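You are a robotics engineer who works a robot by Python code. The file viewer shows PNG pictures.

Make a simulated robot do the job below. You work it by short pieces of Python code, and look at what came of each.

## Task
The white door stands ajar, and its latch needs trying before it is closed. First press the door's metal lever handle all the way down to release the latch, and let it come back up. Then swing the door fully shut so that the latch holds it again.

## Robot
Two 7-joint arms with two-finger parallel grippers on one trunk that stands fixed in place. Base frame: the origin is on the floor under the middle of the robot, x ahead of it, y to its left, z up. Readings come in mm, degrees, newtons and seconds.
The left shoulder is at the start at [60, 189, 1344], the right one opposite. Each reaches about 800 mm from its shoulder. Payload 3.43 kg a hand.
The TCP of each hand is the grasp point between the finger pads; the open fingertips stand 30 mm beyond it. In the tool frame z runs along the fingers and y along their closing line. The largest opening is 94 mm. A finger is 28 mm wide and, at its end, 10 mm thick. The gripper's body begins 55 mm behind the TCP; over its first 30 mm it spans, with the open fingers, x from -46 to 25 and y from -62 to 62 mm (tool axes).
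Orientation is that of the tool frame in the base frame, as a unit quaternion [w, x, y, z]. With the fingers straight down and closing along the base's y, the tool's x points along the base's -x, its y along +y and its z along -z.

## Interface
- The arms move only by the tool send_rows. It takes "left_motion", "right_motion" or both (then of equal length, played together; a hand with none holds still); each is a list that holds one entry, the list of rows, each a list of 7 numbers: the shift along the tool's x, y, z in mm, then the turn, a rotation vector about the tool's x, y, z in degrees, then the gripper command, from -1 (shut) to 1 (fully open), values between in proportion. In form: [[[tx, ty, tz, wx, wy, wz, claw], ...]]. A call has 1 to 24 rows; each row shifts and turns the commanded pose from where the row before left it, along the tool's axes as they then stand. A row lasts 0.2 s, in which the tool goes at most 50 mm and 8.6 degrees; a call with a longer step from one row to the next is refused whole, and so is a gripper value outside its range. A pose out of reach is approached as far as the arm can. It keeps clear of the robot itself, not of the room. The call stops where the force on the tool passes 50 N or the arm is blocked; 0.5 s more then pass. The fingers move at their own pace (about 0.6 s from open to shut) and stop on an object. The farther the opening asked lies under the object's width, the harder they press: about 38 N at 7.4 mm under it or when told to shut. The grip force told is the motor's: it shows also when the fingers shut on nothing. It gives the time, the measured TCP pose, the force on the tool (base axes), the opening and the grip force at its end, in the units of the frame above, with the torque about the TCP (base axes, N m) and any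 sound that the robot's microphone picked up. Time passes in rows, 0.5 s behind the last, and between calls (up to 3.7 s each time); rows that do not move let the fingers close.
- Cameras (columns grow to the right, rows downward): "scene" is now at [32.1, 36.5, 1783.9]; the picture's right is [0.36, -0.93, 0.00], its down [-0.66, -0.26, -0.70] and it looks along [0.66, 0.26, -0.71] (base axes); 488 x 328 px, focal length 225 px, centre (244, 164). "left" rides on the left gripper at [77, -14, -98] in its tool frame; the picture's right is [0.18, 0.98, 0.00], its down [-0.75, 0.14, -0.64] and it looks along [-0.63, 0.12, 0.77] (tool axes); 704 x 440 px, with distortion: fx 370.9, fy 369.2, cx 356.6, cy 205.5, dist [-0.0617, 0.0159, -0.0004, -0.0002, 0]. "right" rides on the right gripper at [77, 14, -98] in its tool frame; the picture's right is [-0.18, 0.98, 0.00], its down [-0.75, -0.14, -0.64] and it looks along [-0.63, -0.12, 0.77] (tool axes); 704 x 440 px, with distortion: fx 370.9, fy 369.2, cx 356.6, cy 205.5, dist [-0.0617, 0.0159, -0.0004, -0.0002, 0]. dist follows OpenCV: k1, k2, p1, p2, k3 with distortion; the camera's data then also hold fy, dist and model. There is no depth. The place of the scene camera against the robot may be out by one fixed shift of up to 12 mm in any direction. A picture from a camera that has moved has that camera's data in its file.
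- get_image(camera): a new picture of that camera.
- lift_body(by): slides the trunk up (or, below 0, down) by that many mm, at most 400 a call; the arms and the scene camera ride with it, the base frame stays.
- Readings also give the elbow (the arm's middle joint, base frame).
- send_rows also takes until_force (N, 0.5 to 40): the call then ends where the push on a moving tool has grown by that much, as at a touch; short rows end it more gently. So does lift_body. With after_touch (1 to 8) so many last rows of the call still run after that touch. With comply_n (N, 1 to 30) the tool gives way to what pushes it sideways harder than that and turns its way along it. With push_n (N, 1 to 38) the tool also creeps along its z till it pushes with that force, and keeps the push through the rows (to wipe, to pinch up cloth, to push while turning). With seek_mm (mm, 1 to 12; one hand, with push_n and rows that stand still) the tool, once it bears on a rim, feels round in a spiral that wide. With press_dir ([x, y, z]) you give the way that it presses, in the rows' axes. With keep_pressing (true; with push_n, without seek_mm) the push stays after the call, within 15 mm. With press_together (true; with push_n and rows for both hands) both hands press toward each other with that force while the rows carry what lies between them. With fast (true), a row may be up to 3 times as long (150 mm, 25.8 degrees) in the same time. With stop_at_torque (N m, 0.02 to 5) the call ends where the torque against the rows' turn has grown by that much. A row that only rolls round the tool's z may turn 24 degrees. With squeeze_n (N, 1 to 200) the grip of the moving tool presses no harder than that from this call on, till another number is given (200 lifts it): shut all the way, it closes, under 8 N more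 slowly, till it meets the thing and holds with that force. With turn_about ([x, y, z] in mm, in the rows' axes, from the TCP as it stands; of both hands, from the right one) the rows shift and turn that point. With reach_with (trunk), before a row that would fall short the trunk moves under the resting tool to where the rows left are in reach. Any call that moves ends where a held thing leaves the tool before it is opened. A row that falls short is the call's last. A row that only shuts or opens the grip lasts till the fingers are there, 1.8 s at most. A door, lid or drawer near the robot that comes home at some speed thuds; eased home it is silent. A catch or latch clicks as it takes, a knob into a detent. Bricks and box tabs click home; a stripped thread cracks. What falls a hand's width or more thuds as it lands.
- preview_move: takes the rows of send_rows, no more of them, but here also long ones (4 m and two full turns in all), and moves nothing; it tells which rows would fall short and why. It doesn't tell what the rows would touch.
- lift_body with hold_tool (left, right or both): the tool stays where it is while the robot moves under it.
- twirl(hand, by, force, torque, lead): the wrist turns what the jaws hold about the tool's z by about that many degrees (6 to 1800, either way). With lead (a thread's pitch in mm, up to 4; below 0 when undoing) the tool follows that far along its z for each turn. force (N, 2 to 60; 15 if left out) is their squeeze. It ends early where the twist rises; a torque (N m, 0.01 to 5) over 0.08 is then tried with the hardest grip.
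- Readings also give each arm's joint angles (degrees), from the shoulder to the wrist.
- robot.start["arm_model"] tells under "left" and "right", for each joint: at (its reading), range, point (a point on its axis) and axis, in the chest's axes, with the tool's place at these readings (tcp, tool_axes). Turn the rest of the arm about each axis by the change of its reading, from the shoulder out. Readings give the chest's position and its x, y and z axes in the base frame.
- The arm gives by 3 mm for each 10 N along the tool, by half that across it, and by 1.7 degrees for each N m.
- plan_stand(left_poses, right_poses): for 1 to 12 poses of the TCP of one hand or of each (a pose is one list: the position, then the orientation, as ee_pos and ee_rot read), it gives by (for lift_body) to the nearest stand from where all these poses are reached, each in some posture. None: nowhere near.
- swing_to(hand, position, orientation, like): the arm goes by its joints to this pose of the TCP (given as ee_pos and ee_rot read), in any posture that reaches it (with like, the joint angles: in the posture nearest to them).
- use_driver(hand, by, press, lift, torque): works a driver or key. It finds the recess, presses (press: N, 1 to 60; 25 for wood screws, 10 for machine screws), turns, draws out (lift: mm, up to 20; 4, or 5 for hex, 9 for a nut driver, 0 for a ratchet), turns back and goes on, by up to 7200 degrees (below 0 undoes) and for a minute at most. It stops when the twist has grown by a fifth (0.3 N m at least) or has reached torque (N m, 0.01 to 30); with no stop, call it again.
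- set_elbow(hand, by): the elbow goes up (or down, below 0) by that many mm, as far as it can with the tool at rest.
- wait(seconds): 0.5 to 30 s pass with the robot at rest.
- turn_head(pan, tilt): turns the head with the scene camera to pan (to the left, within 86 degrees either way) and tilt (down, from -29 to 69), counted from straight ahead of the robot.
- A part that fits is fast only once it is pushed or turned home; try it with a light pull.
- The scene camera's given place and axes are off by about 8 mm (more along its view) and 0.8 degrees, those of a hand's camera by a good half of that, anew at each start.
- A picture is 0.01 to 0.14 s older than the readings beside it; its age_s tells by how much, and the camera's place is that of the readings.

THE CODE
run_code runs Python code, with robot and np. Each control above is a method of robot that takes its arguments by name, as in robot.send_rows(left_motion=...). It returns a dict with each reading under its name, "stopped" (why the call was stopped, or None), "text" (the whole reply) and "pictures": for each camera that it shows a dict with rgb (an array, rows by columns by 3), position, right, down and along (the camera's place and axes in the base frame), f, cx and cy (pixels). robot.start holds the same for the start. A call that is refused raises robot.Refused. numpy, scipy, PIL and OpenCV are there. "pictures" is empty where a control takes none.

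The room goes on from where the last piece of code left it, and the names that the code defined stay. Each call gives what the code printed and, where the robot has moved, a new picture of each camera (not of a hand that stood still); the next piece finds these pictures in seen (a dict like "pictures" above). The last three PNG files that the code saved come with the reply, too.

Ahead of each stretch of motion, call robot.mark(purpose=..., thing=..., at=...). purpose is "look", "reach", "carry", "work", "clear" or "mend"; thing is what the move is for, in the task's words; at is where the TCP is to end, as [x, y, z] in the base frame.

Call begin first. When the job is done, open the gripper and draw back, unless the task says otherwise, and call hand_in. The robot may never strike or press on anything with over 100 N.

Request:
begin()

```text
The code runs in /workdir/runs/start0.
time: 0.0
left_ee_pos: [315.2, 267.6, 1247.9]
left_ee_rot: [-0.001, -0.001, 1.0, 0.0]
left_force: [0.7, 0.7, -0.4]
left_wrist_torque: [0.0, -0.01, -0.02]
left_gripper_width: 93.9
left_grip_force: 0.1
left_joint angles: [17.0, 3.3, 9.3, 130.8, 0.0, 36.7, -17.1]
left_elbow: [134.7, 211.5, 1652.5]
right_ee_pos: [348.5, -45.3, 1233.5]
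right_ee_rot: [-0.001, 0.0, 1.0, 0.0]
right_force: [0.2, 0.1, -0.3]
right_wrist_torque: [0.01, 0.04, -0.02]
right_gripper_width: 94.1
right_grip_force: 0.2
right_joint angles: [-26.7, 16.9, 2.2, 124.2, 0.0, 36.8, 26.7]
right_elbow: [177.9, -130.6, 1634.4]
trunk travel left (down, up): [-916.0, 74.0]
chest position: [1.3, -0.1, 1345.0]
chest axes: [[1.0, -0.0002, -0.0009], [0.0002, 1.0, -0.0006], [0.0009, 0.0006, 1.0]]
head pan, tilt: [21.4, 45.1]
at 0 s; pictures: scene, right, left
```

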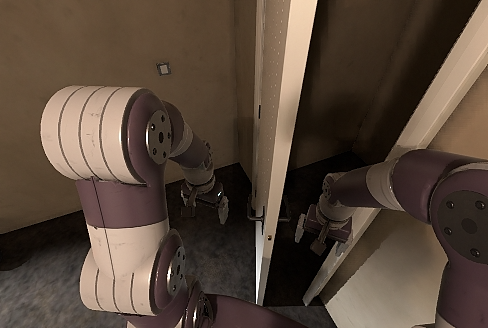

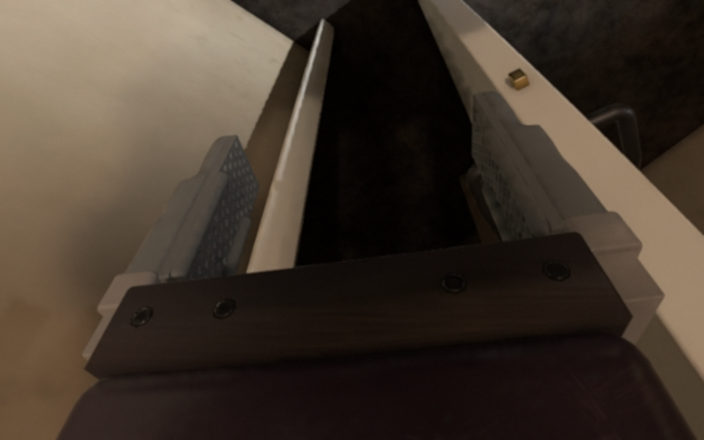

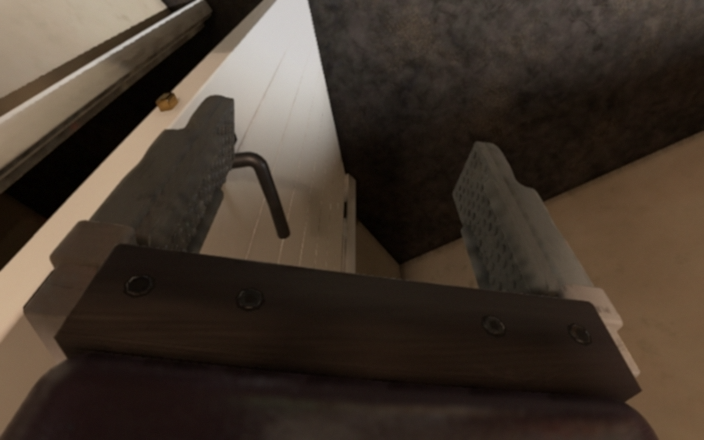

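```python
from PIL import Image
import cv2, json
S=robot.start
print(S.keys())
P=S['pictures']
for k,p in P.items():
    print(k,{a:(b if a!='rgb' else b.shape) for a,b in p.items()})
print(S['arm_model'])
def up(p,name,box=None,s=3,gam=0.7):
    im=p['rgb']
    if box: im=im[box[1]:box[3],box[0]:box[2]]
    im=(255*(im/255.)**gam).astype(np.uint8)
    Image.fromarray(cv2.resize(im,None,fx=s,fy=s,interpolation=cv2.INTER_CUBIC)).save(name)
up(P['scene'],'s.png',s=3)
up(P['left'],'l.png',s=2)
up(P['right'],'r.png',s=2)
```

```text
dict_keys(['stopped', 'text', 'time', 'left_ee_pos', 'left_ee_rot', 'left_force', 'left_wrist_torque', 'left_gripper_width', 'left_grip_force', 'left_joint angles', 'left_elbow', 'right_ee_pos', 'right_ee_rot', 'right_force', 'right_wrist_torque', 'right_gripper_width', 'right_grip_force', 'right_joint angles', 'right_elbow', 'trunk travel left (down, up)', 'chest position', 'chest axes', 'head pan, tilt', 'pictures', 'arm_model'])
scene {'position': array([  32.1,   36.5, 1783.9]), 'right': array([ 3.647e-01, -9.311e-01,  2.000e-04]), 'down': array([-0.6606, -0.2589, -0.7047]), 'along': array([ 0.6562,  0.2569, -0.7095]), 'f': 225.2, 'cx': 244.0, 'cy': 164.0, 'age_s': 0.04, 'rgb': (328, 488, 3)}
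right {'position': array([ 270. ,  -30.6, 1331.2]), 'right': array([ 0.1847,  0.9828, -0.0011]), 'down': array([ 0.7537, -0.1409,  0.6419]), 'along': array([ 0.6307, -0.1194, -0.7668]), 'f': 370.9, 'cx': 356.6, 'cy': 205.5, 'fy': 369.2, 'dist': array([-0.0617,  0.0159, -0.0004, -0.0002,  0.    ]), 'model': 'radial', 'age_s': 0.036, 'rgb': (440, 704, 3)}
left {'position': array([ 240.1,  253.3, 1347.5]), 'right': array([-0.1833,  0.983 ,  0.001 ]), 'down': array([0.7548, 0.1402, 0.6408]), 'along': array([ 0.6298,  0.1182, -0.7677]), 'f': 370.9, 'cx': 356.6, 'cy': 205.5, 'fy': 369.2, 'dist': array([-0.0617,  0.0159, -0.0004, -0.0002,  0.    ]), 'model': 'radial', 'age_s': 0.03, 'rgb': (440, 704, 3)}
{'left': {'at': [17.04, 3.25, 9.3, 130.79, 0.0, 36.65, -17.05], 'range': [[-129.0, 129.0], [-18.0, 155.0], [-26.0, 95.0], [2.0, 147.0], [-164.0, 164.0], [-115.0, 55.0], [-172.0, 172.0]], 'point': [[58.9, 188.1, -99.4], [58.8, 188.0, 0.6], [67.2, 190.6, 159.1], [132.5, 210.5, 306.6], [208.5, 233.8, 257.9], [313.6, 266.1, 110.5], [313.7, 266.2, 40.5]], 'axis': [[-0.0009, -0.0006, 1.0], [-0.293, 0.9561, 0.0003], [-0.293, 0.9561, 0.0003], [-0.293, 0.9561, 0.0003], [-0.5715, -0.1754, 0.8017], [-0.293, 0.9561, 0.0003], [-0.0009, -0.0006, 1.0]], 'slides': [False, False, False, False, False, False, False], 'tcp': [313.8, 266.2, -94.5], 'tool_axes': [[-1.0, 0.0003, -0.0009], [0.0003, 1.0, 0.0006], [0.0009, 0.0006, -1.0]]}, 'right': {'at': [-26.68, 16.86, 2.16, 124.2, -0.01, 36.78, 26.7], 'range': [[-129.0, 129.0], [-18.0, 155.0], [-26.0, 95.0], [2.0, 147.0], [-164.0, 164.0], [-115.0, 55.0], [-172.0, 172.0]], 'point': [[58.9, -189.6, -99.7], [58.8, -189.6, 0.3], [99.8, -169.0, 152.3], [175.2, -131.2, 291.2], [246.3, -95.4, 242.7], [344.9, -45.9, 95.6], [344.9, -45.8, 25.6]], 'axis': [[0.0009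, 0.0006, -1.0], [-0.449, 0.8935, 0.0001], [-0.449, 0.8935, 0.0001], [-0.449, 0.8935, 0.0001], [0.5358, 0.2693, -0.8003], [-0.4491, 0.8935, 0.0], [0.001, 0.0005, -1.0]], 'slides': [False, False, False, False, False, False, False], 'tcp': [345.1, -45.8, -109.4], 'tool_axes': [[-1.0, 0.0002, -0.001], [0.0002, 1.0, 0.0005], [0.001, 0.0005, -1.0]]}}
at 0 s; pictures: s.png, l.png, r.png
```

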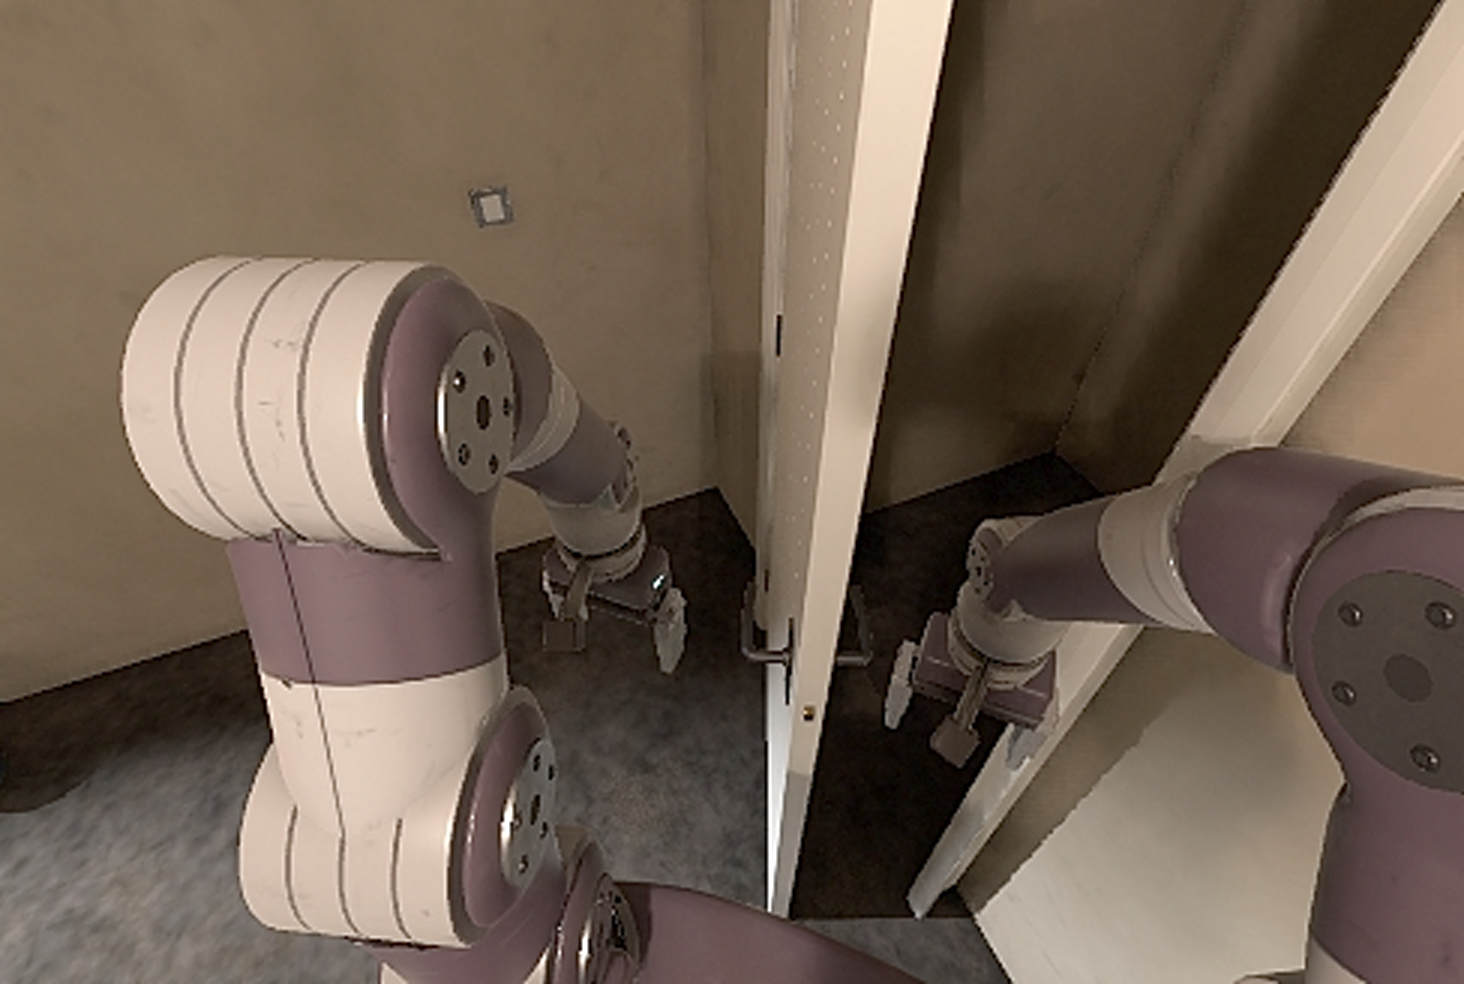

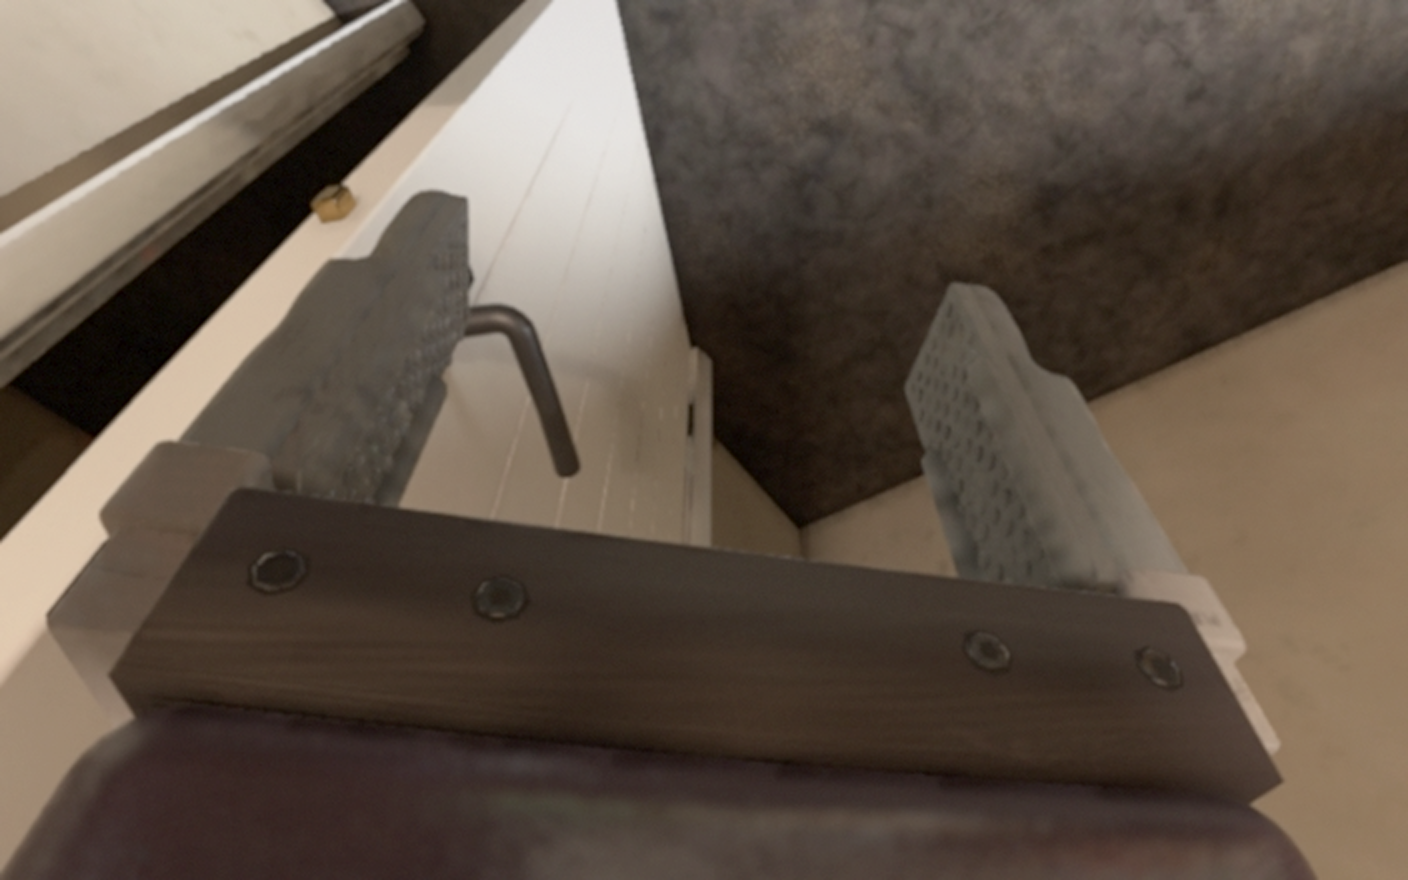

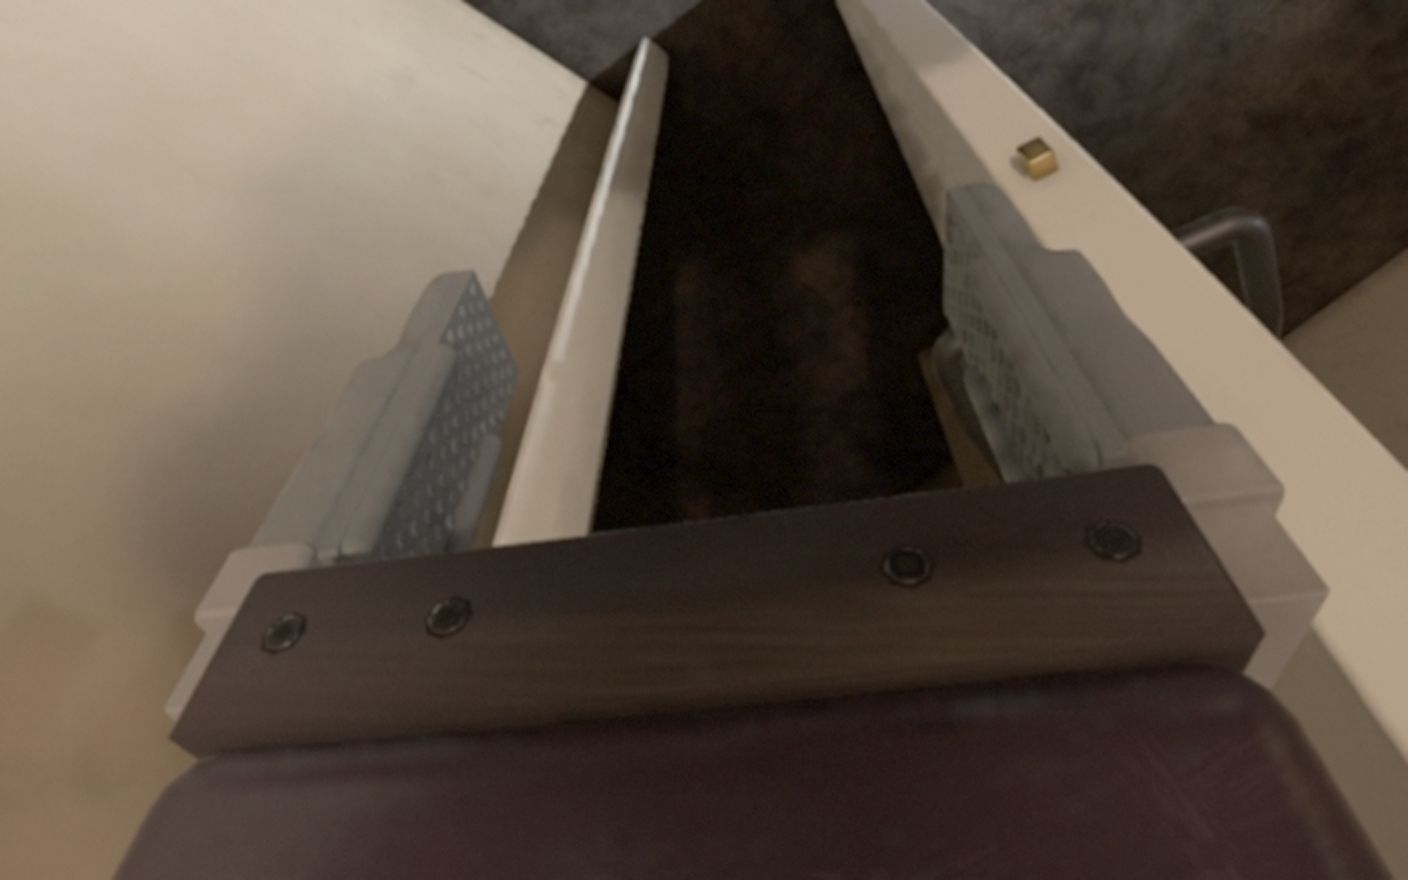

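```python
def crop(p,name,box,s=8,gam=0.6,grid=10):
    im=p['rgb'][box[1]:box[3],box[0]:box[2]]
    im=(255*(im/255.)**gam).astype(np.uint8)
    im=cv2.resize(im,None,fx=s,fy=s,interpolation=cv2.INTER_CUBIC).copy()
    for x in range((box[0]//grid+1)*grid,box[2],grid):
        X=int((x-box[0]+0.5)*s); cv2.line(im,(X,0),(X,8),(0,255,0),1); cv2.putText(im,str(x),(X-12,20),0,0.4,(0,255,0),1)
        for y in range((box[1]//grid+1)*grid,box[3],grid):
            Y=int((y-box[1]+0.5)*s); cv2.circle(im,(X,Y),1,(0,255,0),-1)
    for y in range((box[1]//grid+1)*grid,box[3],grid):
        Y=int((y-box[1]+0.5)*s); cv2.line(im,(0,Y),(8,Y),(0,255,0),1); cv2.putText(im,str(y),(10,Y+4),0,0.4,(0,255,0),1)
    Image.fromarray(im).save(name)
crop(P['scene'],'s.png',(225,170,345,320),s=8)
crop(P['left'],'l.png',(140,70,380,280),s=5,grid=20)
crop(P['right'],'r.png',(440,40,680,250),s=5,grid=20)
```

```text
at 0 s; pictures: s.png, l.png, r.png
```

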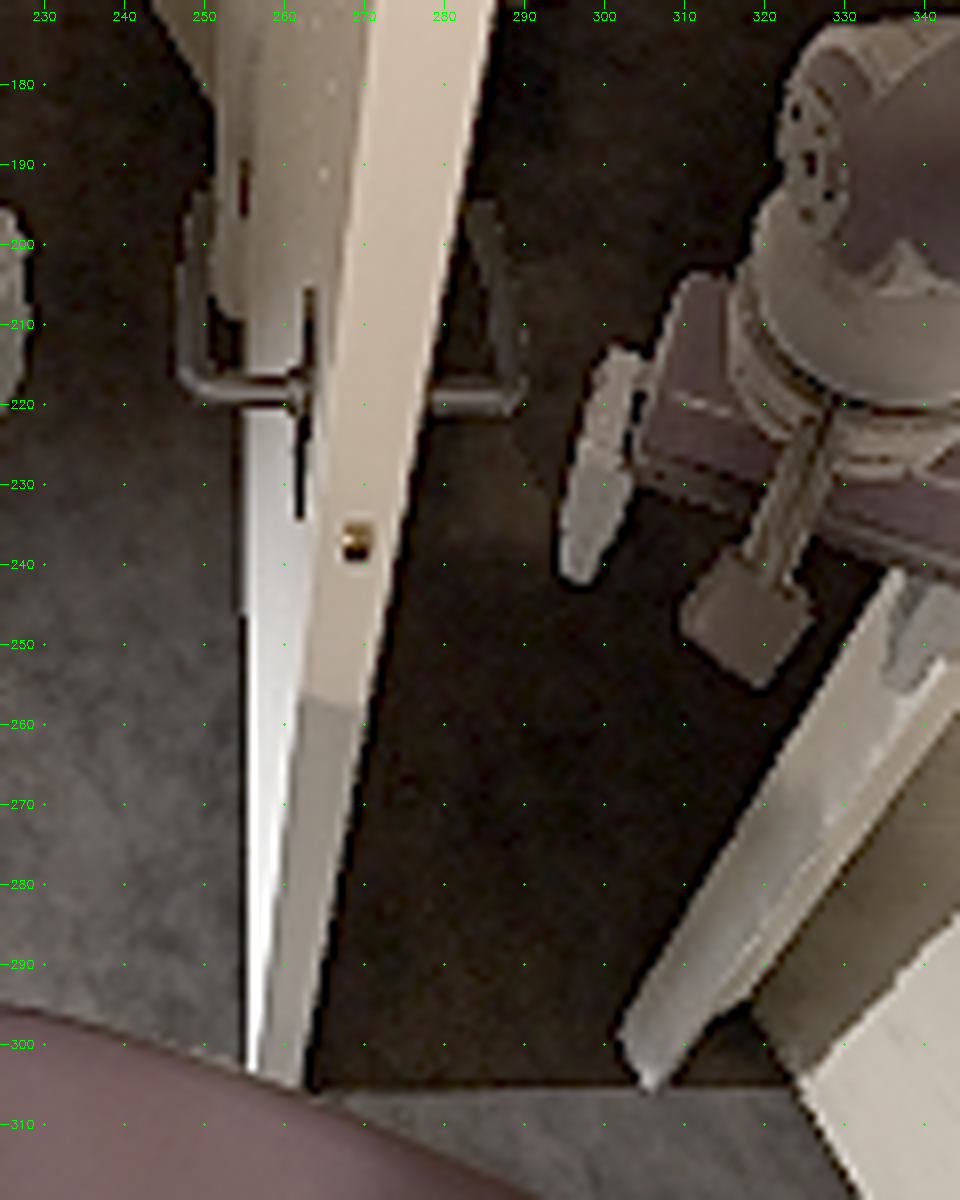

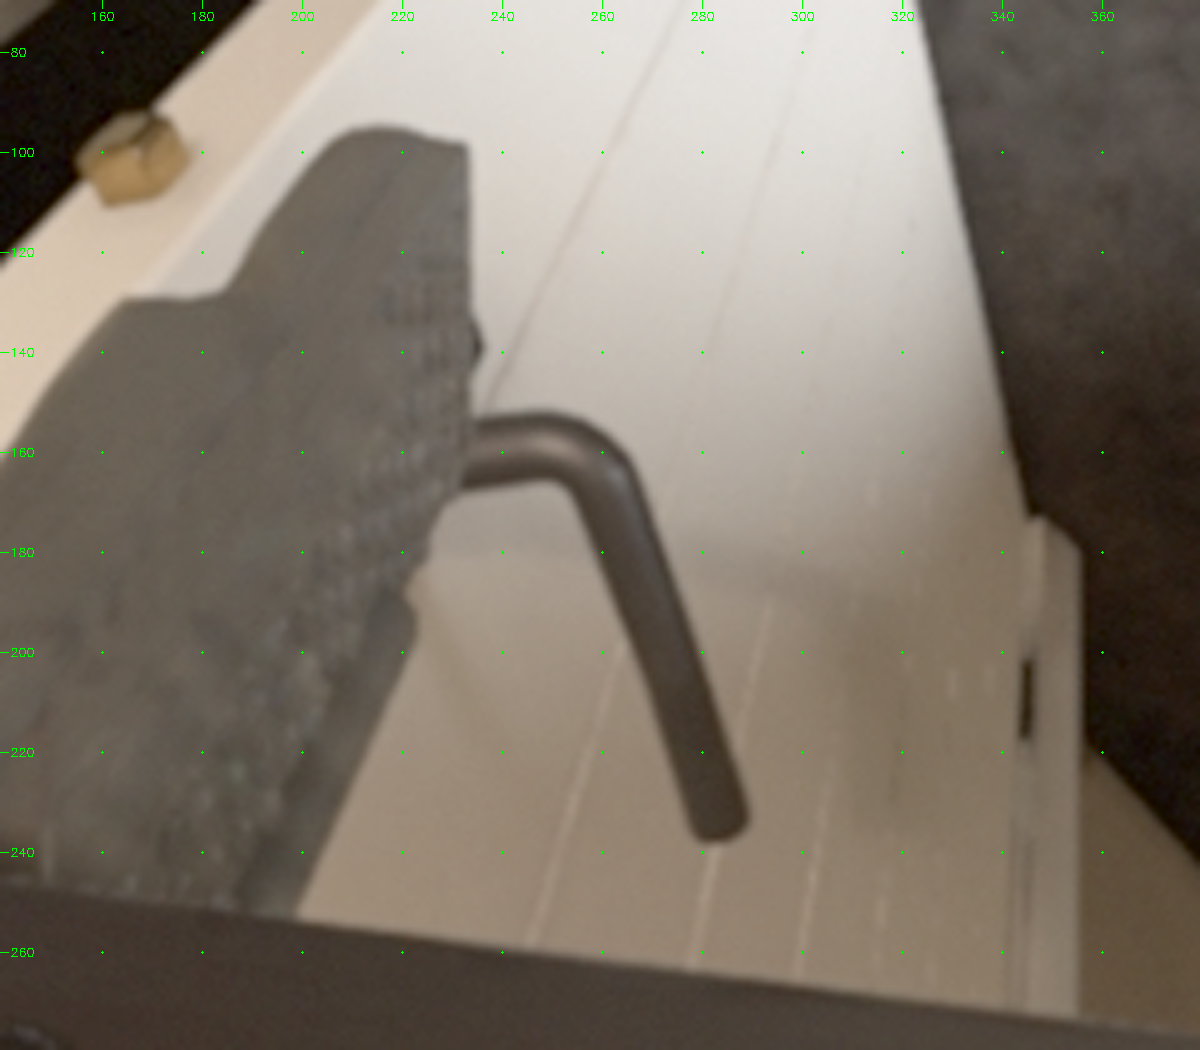

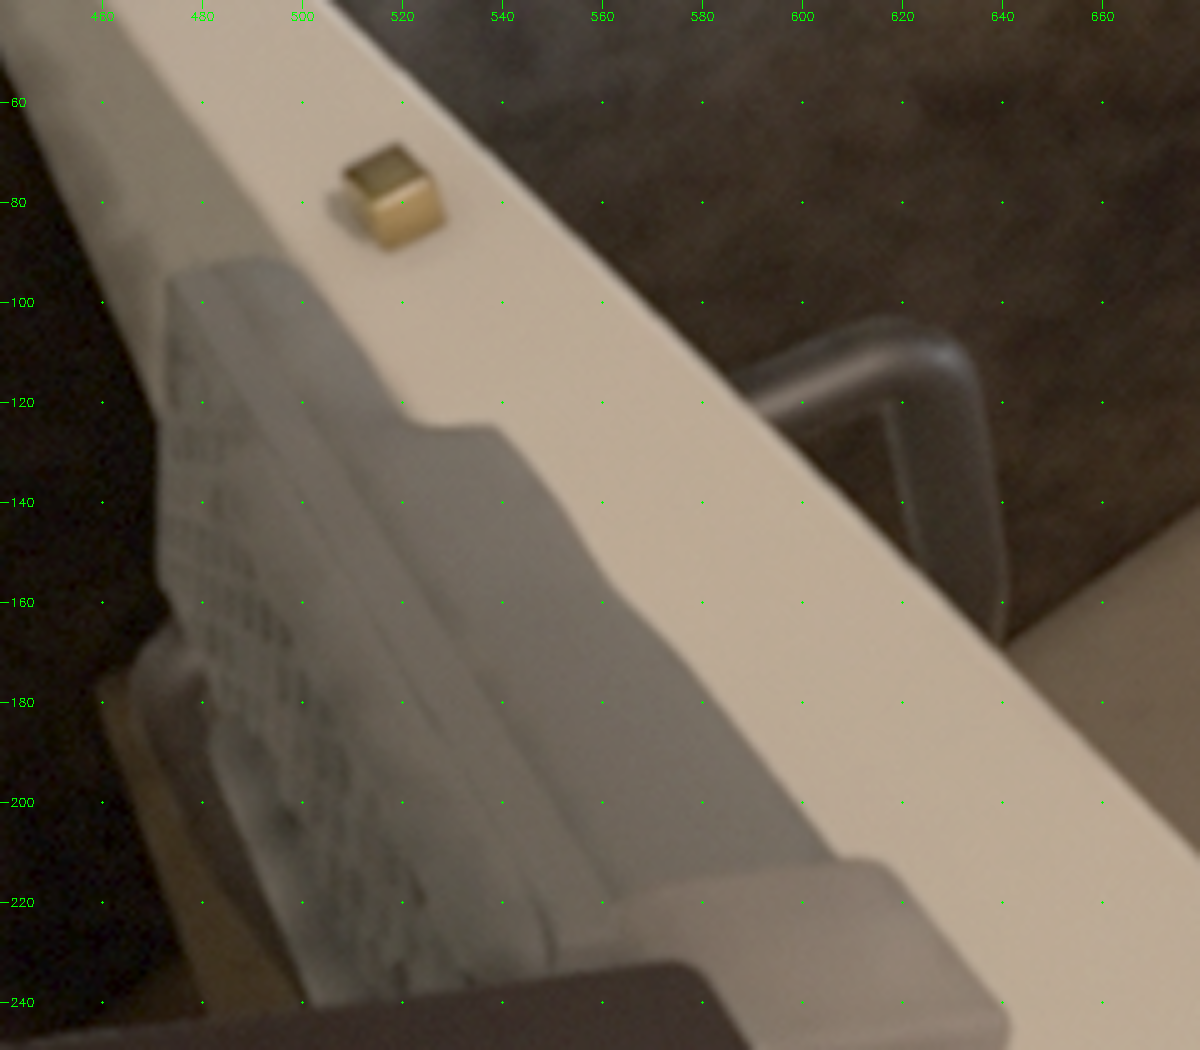

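```python
np.set_printoptions(precision=1,suppress=True)
def ray(p,u,v):
    if 'dist' in p:
        K=np.array([[p['f'],0,p['cx']],[0,p['fy'],p['cy']],[0,0,1.]])
        x,y=cv2.undistortPoints(np.array([[[u,v]]],float),K,np.array(p['dist']))[0,0]
    else:
        x,y=(u-p['cx'])/p['f'],(v-p['cy'])/p['f']
    d=x*np.array(p['right'])+y*np.array(p['down'])+np.array(p['along'])
    return np.array(p['position'],float),d/np.linalg.norm(d)
def proj(p,X):
    X=np.atleast_2d(np.array(X,float))-p['position']
    c=np.stack([X@p['right'],X@p['down'],X@p['along']],1)
    K=np.array([[p['f'],0,p['cx']],[0,p.get('fy',p['f']),p['cy']],[0,0,1.]])
    return cv2.projectPoints(c,np.zeros(3),np.zeros(3),K,np.array(p.get('dist',np.zeros(5))))[0][:,0]
def tri(*rs):
    A=np.zeros((3,3));b=np.zeros(3)
    for o,d in rs:
        M=np.eye(3)-np.outer(d,d);A+=M;b+=M@o
    X=np.linalg.solve(A,b)
    return X,[round(float(np.linalg.norm(np.cross(X-o,d))),1) for o,d in rs]
def onz(r,z=0):
    o,d=r;return o+d*(z-o[2])/d[2]
s,l,r=P['scene'],P['left'],P['right']
print('bolt',tri(ray(s,269,237),ray(l,166,101),ray(r,518,79)))
print('bend',tri(ray(s,249,217),ray(l,257,161),ray(r,623,114)))
print('tip',tri(ray(s,249.5,194),ray(l,284,235)))
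print('other bend',tri(ray(s,288,219),ray(r,473,176)))
print('hinge low',tri(ray(s,255,193),ray(l,345,209)))
print('hinge floor', onz(ray(l,346,173)), onz(ray(s,255,209)))
print('casing floor', onz(ray(l,356,180)), onz(ray(s,251,206)))
print('door bottom l', onz(ray(l,309,0),8), onz(ray(l,323,70),8),onz(ray(l,345,172),8))
print('door bottom s', onz(ray(s,255,300),8), onz(ray(s,255,250),8))
print('door bottom r', onz(ray(r,418,0),8), onz(ray(r,440,50),8),onz(ray(r,471,122),8))
print('jamb floor', onz(ray(s,306,306)), onz(ray(s,302,300)), onz(ray(s,312,299)),onz(ray(s,318,295)), onz(ray(r,323,19)),onz(ray(r,334,27)),onz(ray(r,295,41)))
print('wall corner',onz(ray(s,239,163)),onz(ray(l,401,263)))
for z in (1000,1100,1200):
  print(z,'door edge r',onz(ray(r,506,40),z),onz(ray(r,679,211),z),onz(ray(r,464,42),z),'l',onz(ray(l,214,70),z),'s',onz(ray(s,270.5,172),z),onz(ray(s,286,172),z))
```

```text
bolt (array([ 426.9,   93.5, 1000. ]), [7.6, 1.4, 6.2])
bend (array([ 470.9,  189.4, 1016.6]), [6.3, 0.7, 5.7])
tip (array([ 581.2,  225.4, 1014.8]), [3.3, 3.3])
other bend (array([ 528. ,   49. , 1002.9]), [5.2, 5.2])
hinge low (array([1163.1,  379.5,  250.5]), [2.5, 2.5])
hinge floor [1169.7  380.4    0. ] [1169.2  371.5    0. ]
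casing floor [1199.2  430.7    0. ] [1186.8  417.7    0. ]
door bottom l [507.5 147.    8. ] [729.6 222.1   8. ] [1159.7  374.5    8. ]
door bottom s [462.5 122.7   8. ] [797.4 240.7   8. ]
door bottom r [544.  117.4   8. ] [716.3 178.8   8. ] [1017.7  286.     8. ]
jamb floor [ 557.9 -215.     0. ] [ 584.1 -182.4    0. ] [ 615.7 -246.3    0. ] [ 656.4 -281.7   -0. ] [ 546.  -197.6    0. ] [ 577.7 -167.3    0. ] [ 597.  -309.3    0. ]
wall corner [1676.2  740.4   -0. ] [1705.   774.3    0. ]
1000 door edge r [ 382.9   78.5 1000. ] [ 624.1  305.4 1000. ] [ 378.5   42.6 1000. ] l [ 385.   143.5 1000. ] s [ 753.2  183.9 1000. ] [ 780.   115.5 1000. ]
1100 door edge r [ 348.8   45.6 1100. ] [ 517.2  204.  1100. ] [ 345.7   20.5 1100. ] l [ 343.3  175.1 1100. ] s [ 661.2  165.1 1100. ] [ 684.6  105.5 1100. ]
1200 door edge r [ 314.7   12.6 1200. ] [ 410.3  102.5 1200. ] [ 313.    -1.6 1200. ] l [ 301.6  206.7 1200. ] s [ 569.2  146.3 1200. ] [ 589.2   95.4 1200. ]
at 0 s; pictures: none, as the robot has not moved
```

```python
from scipy.spatial.transform import Rotation as Rot, Slerp
def bearing(p,pts):
    a=[np.degrees(np.arctan2(*ray(p,*q)[1][[1,0]])) for q in pts]; return np.array(a)
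def isect(*L):
    A=np.zeros((2,2));b=np.zeros(2)
    for p,a in L:
        a=np.radians(np.mean(a));n=np.array([-np.sin(a),np.cos(a)]);A+=np.outer(n,n);b+=n*(n@p['position'][:2])
    return np.linalg.solve(A,b)
a1=bearing(r,[(506,40),(679,211)]);a2=bearing(l,[(214,70),(166,128)]);a3=bearing(s,[(270.5,172),(291,0)])
print(a1,a2,a3,'door near-left edge',isect((r,a1),(l,a2)),isect((r,a1),(l,a2),(s,a3)))
b1=bearing(r,[(464,42),(498,90)]);b2=bearing(l,[(191,70),(140,122),(0,270)])
print(b1,b2,'door near-right edge',isect((r,b1),(l,b2)))
print('jamb r',bearing(r,[(334,27),(296,265)]),bearing(r,[(321,20),(247,272)]),'l',bearing(l,[(0,193),(205,25)]),bearing(l,[(0,117),(195,0)]),'s',bearing(s,[(302,298),(337,240),(480,0)]),bearing(s,[(308,304),(344,260),(487,64)]))
print('wall right',onz(ray(r,295,41)),onz(ray(r,232,0)),onz(ray(r,309,50)),onz(ray(s,318,295)),onz(ray(s,338,327)))
print('wall left',onz(ray(s,0,233)),onz(ray(s,83,210)),onz(ray(s,239,163)),onz(ray(s,251,183)))
def R_of(q): return Rot.from_quat([q[1],q[2],q[3],q[0]])
def q_of(R): x,y,z,w=R.as_quat(); return [w,x,y,z]
def rows_from(p0,R0,poses,claws):
    out=[];p=np.array(p0,float);R=R0
    if np.isscalar(claws): claws=[claws]*len(poses)
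    for (p1,R1),c in zip(poses,claws):
        out.append([*map(float,R.inv().apply(p1-p)),*map(float,np.degrees((R.inv()*R1).as_rotvec())),float(c)])
        p=np.array(p1,float);R=R1
    return out
def frame(a):
    a=np.radians(a);d=np.array([np.cos(a),np.sin(a),0]);n=np.array([np.sin(a),-np.cos(a),0])
    return d,n,Rot.from_matrix(np.stack([[0,0,-1],d,n],1))
d,n,Rt=frame(19.3)
H=np.array([1163,379,0.])
c=np.array([555,217,1040.])
pre=c-90*n+[0,0,45]
p0=np.array(S['left_ee_pos']);R0=R_of(S['left_ee_rot'])
N=18
sl=Slerp([0,1],Rot.concatenate([R0,Rt]))
poses=[(p0+(pre-p0)*t,sl(t)) for t in np.linspace(0,1,N+1)[1:]]
sp=np.array([471,189,1015.])
Q=Rot.from_rotvec(-n*np.radians(45)); print(sp+Q.apply(c-sp))
Z=Rot.from_rotvec([0,0,np.radians(26)])
e=c+30*n+[0,0,25]
poses+= [(c,Rt),(sp+Q.apply(c-sp),Q*Rt),(e,Rt),(H+Z.apply(e-H),Z*Rt)]
print(robot.preview_move(left_motion=[rows_from(p0,R0,poses,-1)])['text'])
print(robot.plan_stand(left_poses=[[*map(float,p),*q_of(R)] for p,R in poses[-5:]])['text'])
```

```text
[44.  43.5] [-37.2 -37. ] [11.6 11.7] door near-left edge [422.5 115.4] [422.3 116. ]
[34.  33.4] [-41.5 -41.6 -41.6] door near-right edge [435.6  79.9]
jamb r [-24.  -22.8] [-32.1 -31.6] l [-48.1 -47.8] [-55.5 -55.2] s [-21.  -20.2 -19.2] [-25.8 -26.4 -25.2]
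wall right [ 597.  -309.3    0. ] [ 431.8 -474.     0. ] [ 635.8 -269.8    0. ] [ 656.4 -281.7   -0. ] [ 515.3 -430.3    0. ]
wall left [ 145.1 2323.     0. ] [ 576.6 1854.     0. ] [1676.2  740.4   -0. ] [1451.4  514.7    0. ]
[547.2 214.3 970.1]
left hand would fall short: row 11, 12, 13, 14, 15, 16, 17, 18, 19, 20, 21, 22 (row 11: joint 6 at its end (1 is at the shoulder); short by 13.0 mm and 5.0 degrees; another posture of the arm reaches the last pose; with reach_with the robot looks for a place from which the rows are in reach)
by: -300.0
at 0 s; pictures: scene
```

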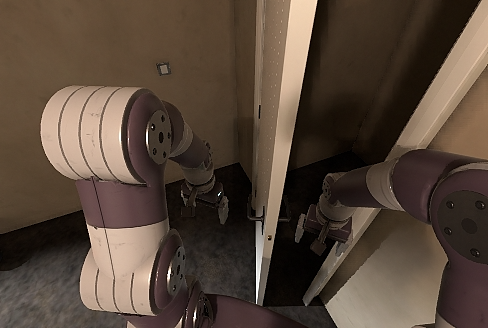

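```python
from scipy.optimize import least_squares
AM=S['arm_model']['left']
q0=np.array(AM['at']);lo,hi=np.array(AM['range']).T
PT=np.array(AM['point']);AX=np.array(AM['axis']);AX/=np.linalg.norm(AX,axis=1)[:,None]
CH=np.array(S['chest position']);CA=np.array(S['chest axes']).T
def fk(q,dz=0):
    R=np.eye(3);t=np.zeros(3);pts=[]
    for i in range(7):
        pts.append(R@PT[i]+t)
        Ri=cv2.Rodrigues(AX[i]*np.radians(q[i]-q0[i]))[0]
        t=R@(PT[i]-Ri@PT[i])+t;R=R@Ri
    p=R@np.array(AM['tcp'])+t
    o=CH+[0,0,dz]
    return CA@p+o, CA@R@np.array(AM['tool_axes']).T, np.array(pts)@CA.T+o
def ik(p,R,qi,dz=0):
    Rm=R.as_matrix()
    def f(q):
        a,b,_=fk(q,dz)
        return np.r_[a-p,3*np.degrees(Rot.from_matrix(b@Rm.T).as_rotvec()),0.02*(q-qi)]
    o=least_squares(f,np.clip(qi,lo+1,hi-1),bounds=(lo,hi))
    return o.x,np.linalg.norm(o.fun[:6])
print(fk(q0)[:2])
for dz in (0,-100,-200,-300):
  print('dz',dz)
  for qi in ([20,40,30,70,70,-80,0],[20,40,30,70,-70,-80,0]):
    q=np.array(qi,float)
    for p,R in poses[-5:]:
        q,er=ik(p,R,q,dz);print('  ',q,round(er,1),fk(q,dz)[2][[3,5]].round().tolist())
```

```text
(array([ 315.1,  266. , 1250.1]), array([[-1.,  0.,  0.],
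       [ 0.,  1., -0.],
       [-0., -0., -1.]]))
dz 0
   [  37.8   90.6   12.9   37.4 -104.5 -101.5   37.6] 0.0 [[301.0, 375.0, 1273.0], [458.0, 495.0, 1085.0]]
   [ 27.5  97.3  12.5  34.3 -96.7 -94.8  35.6] 0.0 [[322.0, 324.0, 1239.0], [487.0, 411.0, 1040.0]]
   [ 27.8 128.3 -12.2  19.7 -95.9 -94.2  88.9] 6.7 [[283.0, 305.0, 1146.0], [472.0, 405.0, 976.0]]
   [ 23.8 138.5 -26.    2.  -91.5 -98.   65.4] 15.4 [[278.0, 284.0, 1134.0], [517.0, 389.0, 1053.0]]
   [-11.  132.7 -22.3   5.1 -57.2 -41.3  49.3] 0.0 [[309.0, 140.0, 1150.0], [563.0, 90.0, 1065.0]]
   [  37.8   91.2   11.1   39.1 -104.6 -101.4   37.2] 0.0 [[303.0, 375.0, 1275.0], [458.0, 495.0, 1085.0]]
   [ 27.5  97.8  10.8  36.  -96.7 -94.8  35.2] 0.0 [[323.0, 325.0, 1240.0], [487.0, 411.0, 1040.0]]
   [ 27.8 128.3 -12.2  19.7 -95.9 -94.2  88.9] 6.7 [[283.0, 305.0, 1146.0], [472.0, 405.0, 976.0]]
   [ 23.8 138.5 -26.    2.  -91.5 -98.   65.4] 15.4 [[278.0, 284.0, 1134.0], [517.0, 389.0, 1053.0]]
   [-11.  132.7 -22.3   5.1 -57.2 -41.3  49.3] 0.0 [[309.0, 140.0, 1150.0], [563.0, 90.0, 1065.0]]
dz -100
   [  37.8   67.3   22.3   51.5 -104.5 -101.5   37.5] 0.0 [[302.0, 375.0, 1273.0], [458.0, 495.0, 1085.0]]
   [ 27.5  70.9  24.6  51.3 -96.9 -94.5  32.9] 0.0 [[330.0, 329.0, 1247.0], [487.0, 411.0, 1040.0]]
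   [ 27.7  86.8  16.3  46.1 -97.2 -94.3  75.5] 0.0 [[330.0, 330.0, 1185.0], [479.0, 408.0, 970.0]]
   [ 24.   65.3  26.2  55.5 -93.9 -92.5  32.9] 0.0 [[336.0, 311.0, 1273.0], [497.0, 382.0, 1065.0]]
   [-11.   73.5  20.1  45.2 -41.5 -56.8  25.9] 0.0 [[363.0, 129.0, 1246.0], [563.0, 90.0, 1065.0]]
   [  37.8   68.2   19.8   53.6 -104.6 -101.3   37. ] 0.0 [[303.0, 376.0, 1275.0], [458.0, 495.0, 1085.0]]
   [ 27.5  71.9  22.1  53.4 -96.9 -94.4  32.3] 0.0 [[332.0, 330.0, 1249.0], [487.0, 411.0, 1040.0]]
   [ 27.7  87.5  14.4  47.7 -97.2 -94.2  75.1] 0.0 [[332.0, 330.0, 1186.0], [479.0, 408.0, 970.0]]
   [ 24.   66.3  23.6  57.7 -93.9 -92.5  32.3] 0.0 [[338.0, 311.0, 1275.0], [497.0, 382.0, 1065.0]]
   [-11.   74.3  17.7  47.3 -41.3 -57.2  25.4] 0.0 [[365.0, 129.0, 1248.0], [563.0, 90.0, 1065.0]]
dz -200
   [  37.8   51.4   23.9   59.6 -103.2 -103.    43.6] 0.0 [[287.0, 363.0, 1251.0], [458.0, 495.0, 1085.0]]
   [ 27.5  52.9  27.7  61.6 -96.5 -95.   37.4] 0.0 [[316.0, 321.0, 1233.0], [487.0, 411.0, 1040.0]]
   [ 27.7  64.8  23.5  60.4 -97.2 -94.3  76. ] 0.0 [[329.0, 329.0, 1183.0], [480.0, 408.0, 970.0]]
   [ 24.   48.5  28.2  64.4 -93.6 -92.9  38.9] 0.0 [[317.0, 302.0, 1253.0], [497.0, 382.0, 1065.0]]
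   [-11.   56.1  23.7  54.3 -43.8 -53.3  29.8] 0.0 [[349.0, 132.0, 1228.0], [563.0, 90.0, 1065.0]]
   [  37.8   52.6   20.9   62.  -103.4 -102.8   43. ] 0.0 [[288.0, 364.0, 1254.0], [458.0, 495.0, 1085.0]]
   [ 27.5  54.2  24.7  64.1 -96.6 -94.9  36.7] 0.0 [[318.0, 322.0, 1235.0], [487.0, 411.0, 1040.0]]
   [ 27.7  65.9  20.8  62.5 -97.2 -94.3  75.5] 0.0 [[331.0, 330.0, 1185.0], [480.0, 408.0, 970.0]]
   [ 24.   49.8  25.   66.9 -93.7 -92.9  38.2] 0.0 [[319.0, 303.0, 1256.0], [497.0, 382.0, 1065.0]]
   [-11.   57.2  20.7  56.8 -43.5 -53.8  29.3] 0.0 [[351.0, 131.0, 1231.0], [563.0, 90.0, 1065.0]]
dz -300
   [  37.8   40.7   21.4   62.4 -100.7 -105.1   54.1] 0.0 [[266.0, 347.0, 1209.0], [458.0, 495.0, 1085.0]]
   [ 27.5  39.8  26.4  67.  -95.7 -96.   46.5] 0.0 [[291.0, 308.0, 1200.0], [487.0, 411.0, 1040.0]]
   [ 27.7  48.6  24.7  69.1 -96.7 -95.1  82.3] 0.0 [[309.0, 318.0, 1163.0], [480.0, 408.0, 970.0]]
   [ 24.   36.5  25.9  68.5 -93.1 -93.5  49. ] 0.0 [[290.0, 290.0, 1216.0], [497.0, 382.0, 1065.0]]
   [-11.   44.2  22.6  57.8 -49.6 -46.8  38.8] 0.0 [[325.0, 136.0, 1190.0], [563.0, 90.0, 1065.0]]
   [  37.8   42.1   18.1   65.  -100.9 -105.    53.5] 0.0 [[267.0, 348.0, 1212.0], [458.0, 495.0, 1085.0]]
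   [ 27.5  41.3  22.9  69.7 -95.7 -95.9  45.8] 0.0 [[293.0, 309.0, 1203.0], [487.0, 411.0, 1040.0]]
   [ 27.7  50.   21.5  71.5 -96.7 -95.   81.7] 0.0 [[311.0, 319.0, 1165.0], [480.0, 408.0, 970.0]]
   [ 24.   38.1  22.3  71.2 -93.1 -93.5  48.3] 0.0 [[291.0, 291.0, 1219.0], [497.0, 382.0, 1065.0]]
   [-11.   45.6  19.1  60.6 -49.1 -47.2  38.1] 0.0 [[327.0, 136.0, 1193.0], [563.0, 90.0, 1065.0]]
at 0 s; pictures: none, as the robot has not moved
```

```python
robot.mark(purpose="reach",thing="the door's metal lever handle",at=[315,268,1148])
o=robot.lift_body(by=-100)
print(o['text'])
```

```text
time: 1.8
left_ee_pos: [315.6, 268.1, 1149.5]
left_ee_rot: [-0.001, -0.001, 1.0, -0.001]
left_force: [-0.1, -0.3, -0.1]
left_wrist_torque: [0.01, 0.0, 0.05]
left_gripper_width: 93.9
left_grip_force: 0.1
left_joint angles: [17.1, 3.0, 9.7, 130.5, 0.0, 36.8, -17.2]
left_elbow: [136.4, 209.9, 1551.2]
right_ee_pos: [347.2, -43.3, 1135.4]
right_ee_rot: [-0.002, 0.0, 1.0, 0.0]
right_force: [0.8, -0.1, -0.2]
right_wrist_torque: [-0.01, 0.02, 0.03]
right_gripper_width: 94.1
right_grip_force: 0.0
right_joint angles: [-26.8, 17.0, 1.9, 124.3, 0.0, 36.9, 26.8]
right_elbow: [175.9, -132.1, 1535.2]
trunk travel left (down, up): [-816.0, 174.0]
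chest position: [0.6, -0.1, 1244.6]
chest axes: [[1.0, 0.0, -0.0005], [0.0, 1.0, -0.0005], [0.0005, 0.0005, 1.0]]
head pan, tilt: [21.4, 45.1]
at 2 s; pictures: scene, right, left
```

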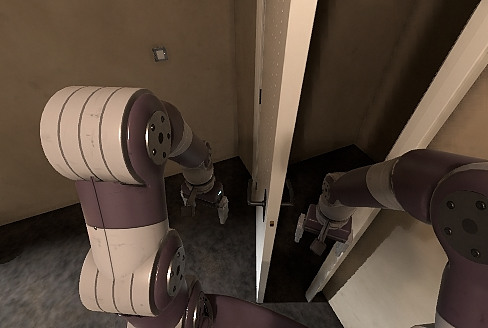

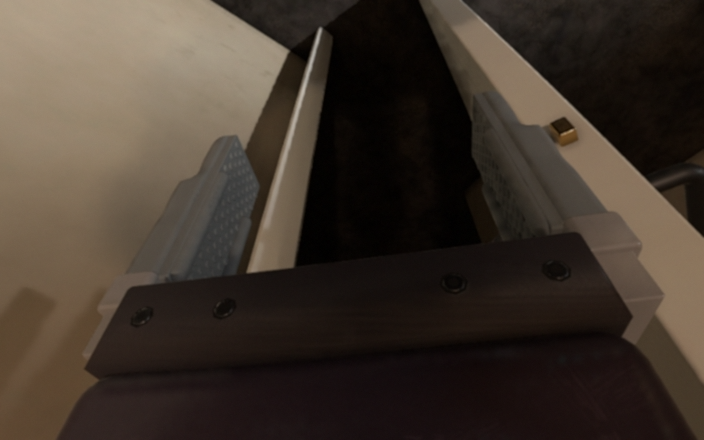

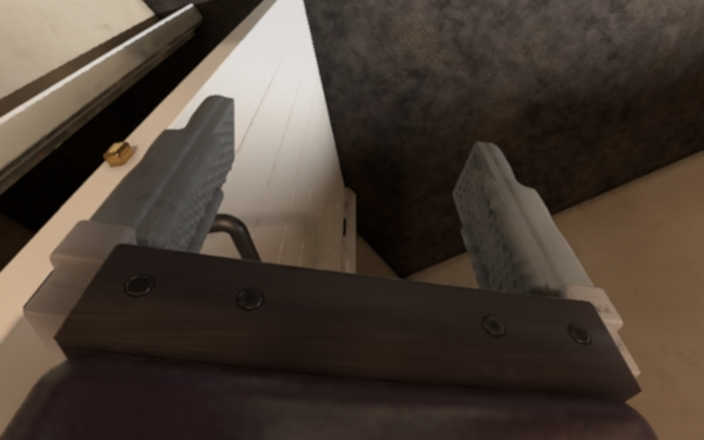

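```python
P1=dict(seen);s1,l1,r1=P1['scene'],P1['left'],P1['right']
print('bolt',tri(ray(l,166,101),ray(r,518,79),ray(l1,119,153),ray(r1,563,131)))
print('bend',tri(ray(l,257,161),ray(r,623,114),ray(l1,236,226),ray(r1,696,176)))
qa=np.array(o['left_joint angles'])
pre=np.array([555,217,1015.])-85*n+[0,0,60]
qb,er=ik(pre,Rt,np.array([37.8,67,22,51,-104,-101,37.]),-100);print(pre,qb,er)
E=np.array([422.4,115.7,0])
hp=np.array([[x,y,z] for x in(-14,14) for y in (-60,60) for z in (30,)]+[[x,y,-55] for x in(-46,25) for y in (-62,62)]+[[100,-14,-90]])
for t in np.linspace(0,1,11):
    p,R,pts=fk(qa+(qb-qa)*t,-100)
    W=p+hp@R.T
    print(round(t,1),p,R[:,2],'min off door',round(((E-W)@n).min()),'minz',round(W[:,2].min()))
# rows along a wrist-straightening path
def jp(N):
    out=[]
    for t in np.linspace(0,1,N+1)[1:]:
        p,R,_=fk(qa+(qb-qa)*t,-100);out.append((p,Rot.from_matrix(R)))
    return out
rw=rows_from(o['left_ee_pos'],R_of(o['left_ee_rot']),jp(24),-1)
print(np.array([[np.linalg.norm(x[:3]),np.linalg.norm(x[3:6])] for x in rw]).T)
print(robot.preview_move(left_motion=[rw])['text'])
```

```text
bolt (array([424.1,  93.1, 996.5]), [2.7, 2.1, 0.4, 0.9])
bend (array([ 468. ,  190. , 1015.8]), [2.3, 3.0, 1.5, 0.4])
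[ 526.9  297.2 1075. ] [  37.2   68.7   22.3   50.6 -104.2 -101.    37. ] 0.0003650515008932911
0.0 [ 315.1  266.3 1150.4] [-0. -0. -1.] min off door 104 minz 1120
0.1 [ 391.1  317.8 1145. ] [ 0.2  0.1 -1. ] min off door 123 minz 1104
0.2 [ 464.9  356.7 1146.4] [ 0.4  0.2 -0.9] min off door 134 minz 1099
0.3 [ 531.7  380.  1151. ] [ 0.6  0.2 -0.8] min off door 137 minz 1101
0.4 [ 586.4  387.4 1154.8] [ 0.8  0.1 -0.6] min off door 133 minz 1106
0.5 [ 624.9  380.8 1154.8] [ 0.9 -0.  -0.5] min off door 119 minz 1108
0.6 [ 643.9  363.9 1148.7] [ 0.9 -0.2 -0.3] min off door 96 minz 1088
0.7 [ 642.   342.  1136.2] [ 0.9 -0.4 -0.2] min off door 78 minz 1061
0.8 [ 619.8  320.5 1118.1] [ 0.7 -0.7 -0.2] min off door 72 minz 1033
0.9 [ 580.   304.4 1096.7] [ 0.6 -0.8 -0.1] min off door 81 minz 1003
1.0 [ 526.9  297.2 1075. ] [ 0.3 -0.9 -0. ] min off door 107 minz 975
[[37.6 38.1 36.7 35.  33.1 30.8 28.3 25.7 22.9 20.  17.1 14.5 12.2 10.5
   9.9 10.5 12.  13.9 16.1 18.2 20.3 22.1 23.7 25.1]
 [ 6.5  6.2  6.1  6.   5.9  5.8  5.8  5.7  5.7  5.7  5.7  5.7  5.7  5.8
   5.9  6.   6.1  6.2  6.3  6.4  6.6  6.7  6.8  7. ]]
every row is in reach
at 2 s; pictures: scene
```

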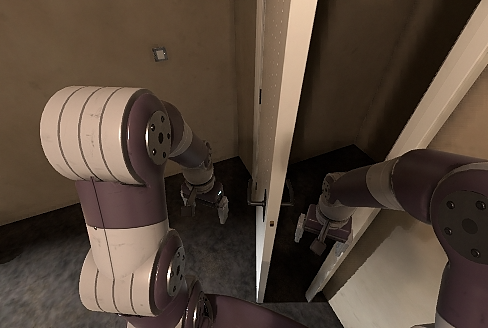

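```python
pa=np.array(o['left_ee_pos'])
def direct(N):
    out=[];q=qa.copy();qs=[]
    for t in np.linspace(0,1,N+1)[1:]:
        tp=pa+(pre-pa)*t-n*22*np.sin(np.pi*t)
        qr=qa+(qb-qa)*t
        qr[4]=qa[4]+(qb[4]-qa[4])*t**1.3
        qr[6]=qa[6]+(qb[6]-qa[6])*t**1.3
        f=lambda x:np.r_[fk(np.r_[x,qr[4:]],-100)[0]-tp,0.05*(x-qr[:4])]
        x=least_squares(f,q[:4],bounds=(lo[:4],hi[:4])).x;q=np.r_[x,qr[4:]]
        p,R,_=fk(q,-100);out.append((tp,Rot.from_matrix(R)));qs.append(q)
    return out,qs
ps,qs=direct(20)
ps[-1]=(pre,Rt)
for (p,R),q in list(zip(ps,qs))[1::2]:
    W=p+R.apply(hp);print(p,q,round(((E-W)@n).min()))
rw=rows_from(pa,R_of(o['left_ee_rot']),ps,-1)
print(np.array([[np.linalg.norm(x[:3]),np.linalg.norm(x[3:6])] for x in rw]).T)
print(robot.preview_move(left_motion=[rows_from(pa,R_of(o['left_ee_rot']),ps+poses[-4:],-1)])['text'])
```

```text
[ 334.5  277.4 1142. ] [ 16.6   1.7  11.4 133.6  -5.2  23.  -14.5] 106
[ 353.6  286.1 1134.6] [ 17.2   1.7  13.6 136.  -12.9   9.2 -10.5] 107
[ 373.1  293.6 1127.2] [ 19.7   3.2  16.2 136.9 -21.8  -4.5  -5.9] 110
[ 393.2  299.5 1119.7] [ 24.1   6.2  19.2 136.  -31.7 -18.3  -0.7] 114
[ 414.   303.4 1112.2] [ 29.5  10.7  22.5 132.7 -42.3 -32.1   4.8] 114
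[ 435.5  305.3 1104.8] [ 34.9  17.1  26.1 126.4 -53.6 -45.9  10.7] 107
[ 457.6  305.3 1097.3] [ 39.3  25.6  29.5 116.1 -65.5 -59.7  16.9] 100
[ 480.4  303.6 1089.9] [ 41.6  36.7  31.8 100.7 -78.  -73.4  23.3] 96
[ 503.5  300.7 1082.5] [ 40.9  50.7  30.6  79.  -90.9 -87.2  30. ] 97
[ 526.9  297.2 1075. ] [  37.2   68.7   22.3   50.6 -104.2 -101.    37. ] 107
[[11.2 11.2 11.1 11.1 11.1 11.1 11.1 11.1 11.2 11.2 11.4 11.5 11.6 11.8
  11.9 12.1 12.2 12.3 12.4 12.4]
 [ 5.6  5.4  5.1  4.8  4.5  4.4  4.3  4.5  4.8  5.2  5.7  6.3  6.8  7.4
   7.9  8.5  9.3 10.2 11.5 13. ]]
every row is in reach
at 2 s; pictures: scene
```

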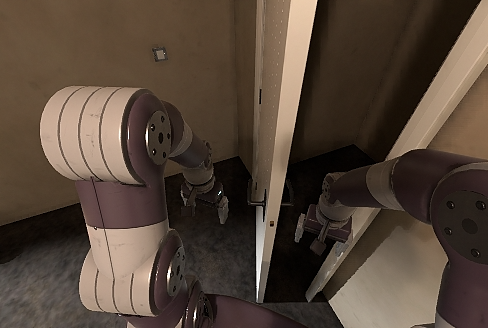

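```python
ps,qs=direct(60);ps[-1]=(pre,Rt)
Ra=R_of(o['left_ee_rot']);ps=[(pa,Ra)]+ps
cum=np.r_[0,np.cumsum([np.degrees((a[1].inv()*b[1]).magnitude()) for a,b in zip(ps,ps[1:])])]
sl=Slerp(cum,Rot.concatenate([x[1] for x in ps]));PP=np.array([x[0] for x in ps])
path=[(np.array([np.interp(u,cum,PP[:,i]) for i in range(3)]),sl(u)) for u in np.linspace(0,cum[-1],22)[1:]]
rw=rows_from(pa,Ra,path,-1)
pv=robot.preview_move(left_motion=[rw])['text'];print(pv)
if 'every row is in reach' in pv:
    robot.mark(purpose="reach",thing="the door's metal lever handle",at=[float(x) for x in pre])
    o=robot.send_rows(left_motion=[rw]);print(o['text'])
```

```text
every row is in reach
time: 6.4
left_ee_pos: [527.4, 297.1, 1073.3]
left_ee_rot: [0.576, 0.411, 0.576, -0.41]
left_force: [0.3, -0.5, 0.5]
left_wrist_torque: [-0.01, -0.02, 0.05]
left_gripper_width: 0.3
left_grip_force: 29.6
left_joint angles: [37.0, 75.7, 4.1, 65.4, -104.9, -100.0, 33.2]
left_elbow: [312.0, 376.1, 1278.2]
right_ee_pos: [347.3, -44.2, 1133.0]
right_ee_rot: [-0.002, 0.0, 1.0, -0.001]
right_force: [0.0, -0.3, 0.5]
right_wrist_torque: [-0.03, 0.01, 0.0]
right_gripper_width: 94.1
right_grip_force: 0.0
right_joint angles: [-26.6, 16.8, 2.0, 124.5, 0.0, 36.7, 26.7]
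right_elbow: [175.9, -132.1, 1535.2]
left joints allow a turn about the tool's z of: [210.0, -140.0]
trunk travel left (down, up): [-816.0, 174.0]
chest position: [2.9, 1.1, 1244.3]
chest axes: [[1.0, 0.0, -0.0019], [0.0, 1.0, -0.0013], [0.0019, 0.0013, 1.0]]
head pan, tilt: [21.4, 45.1]
at 6 s; pictures: scene, left
```

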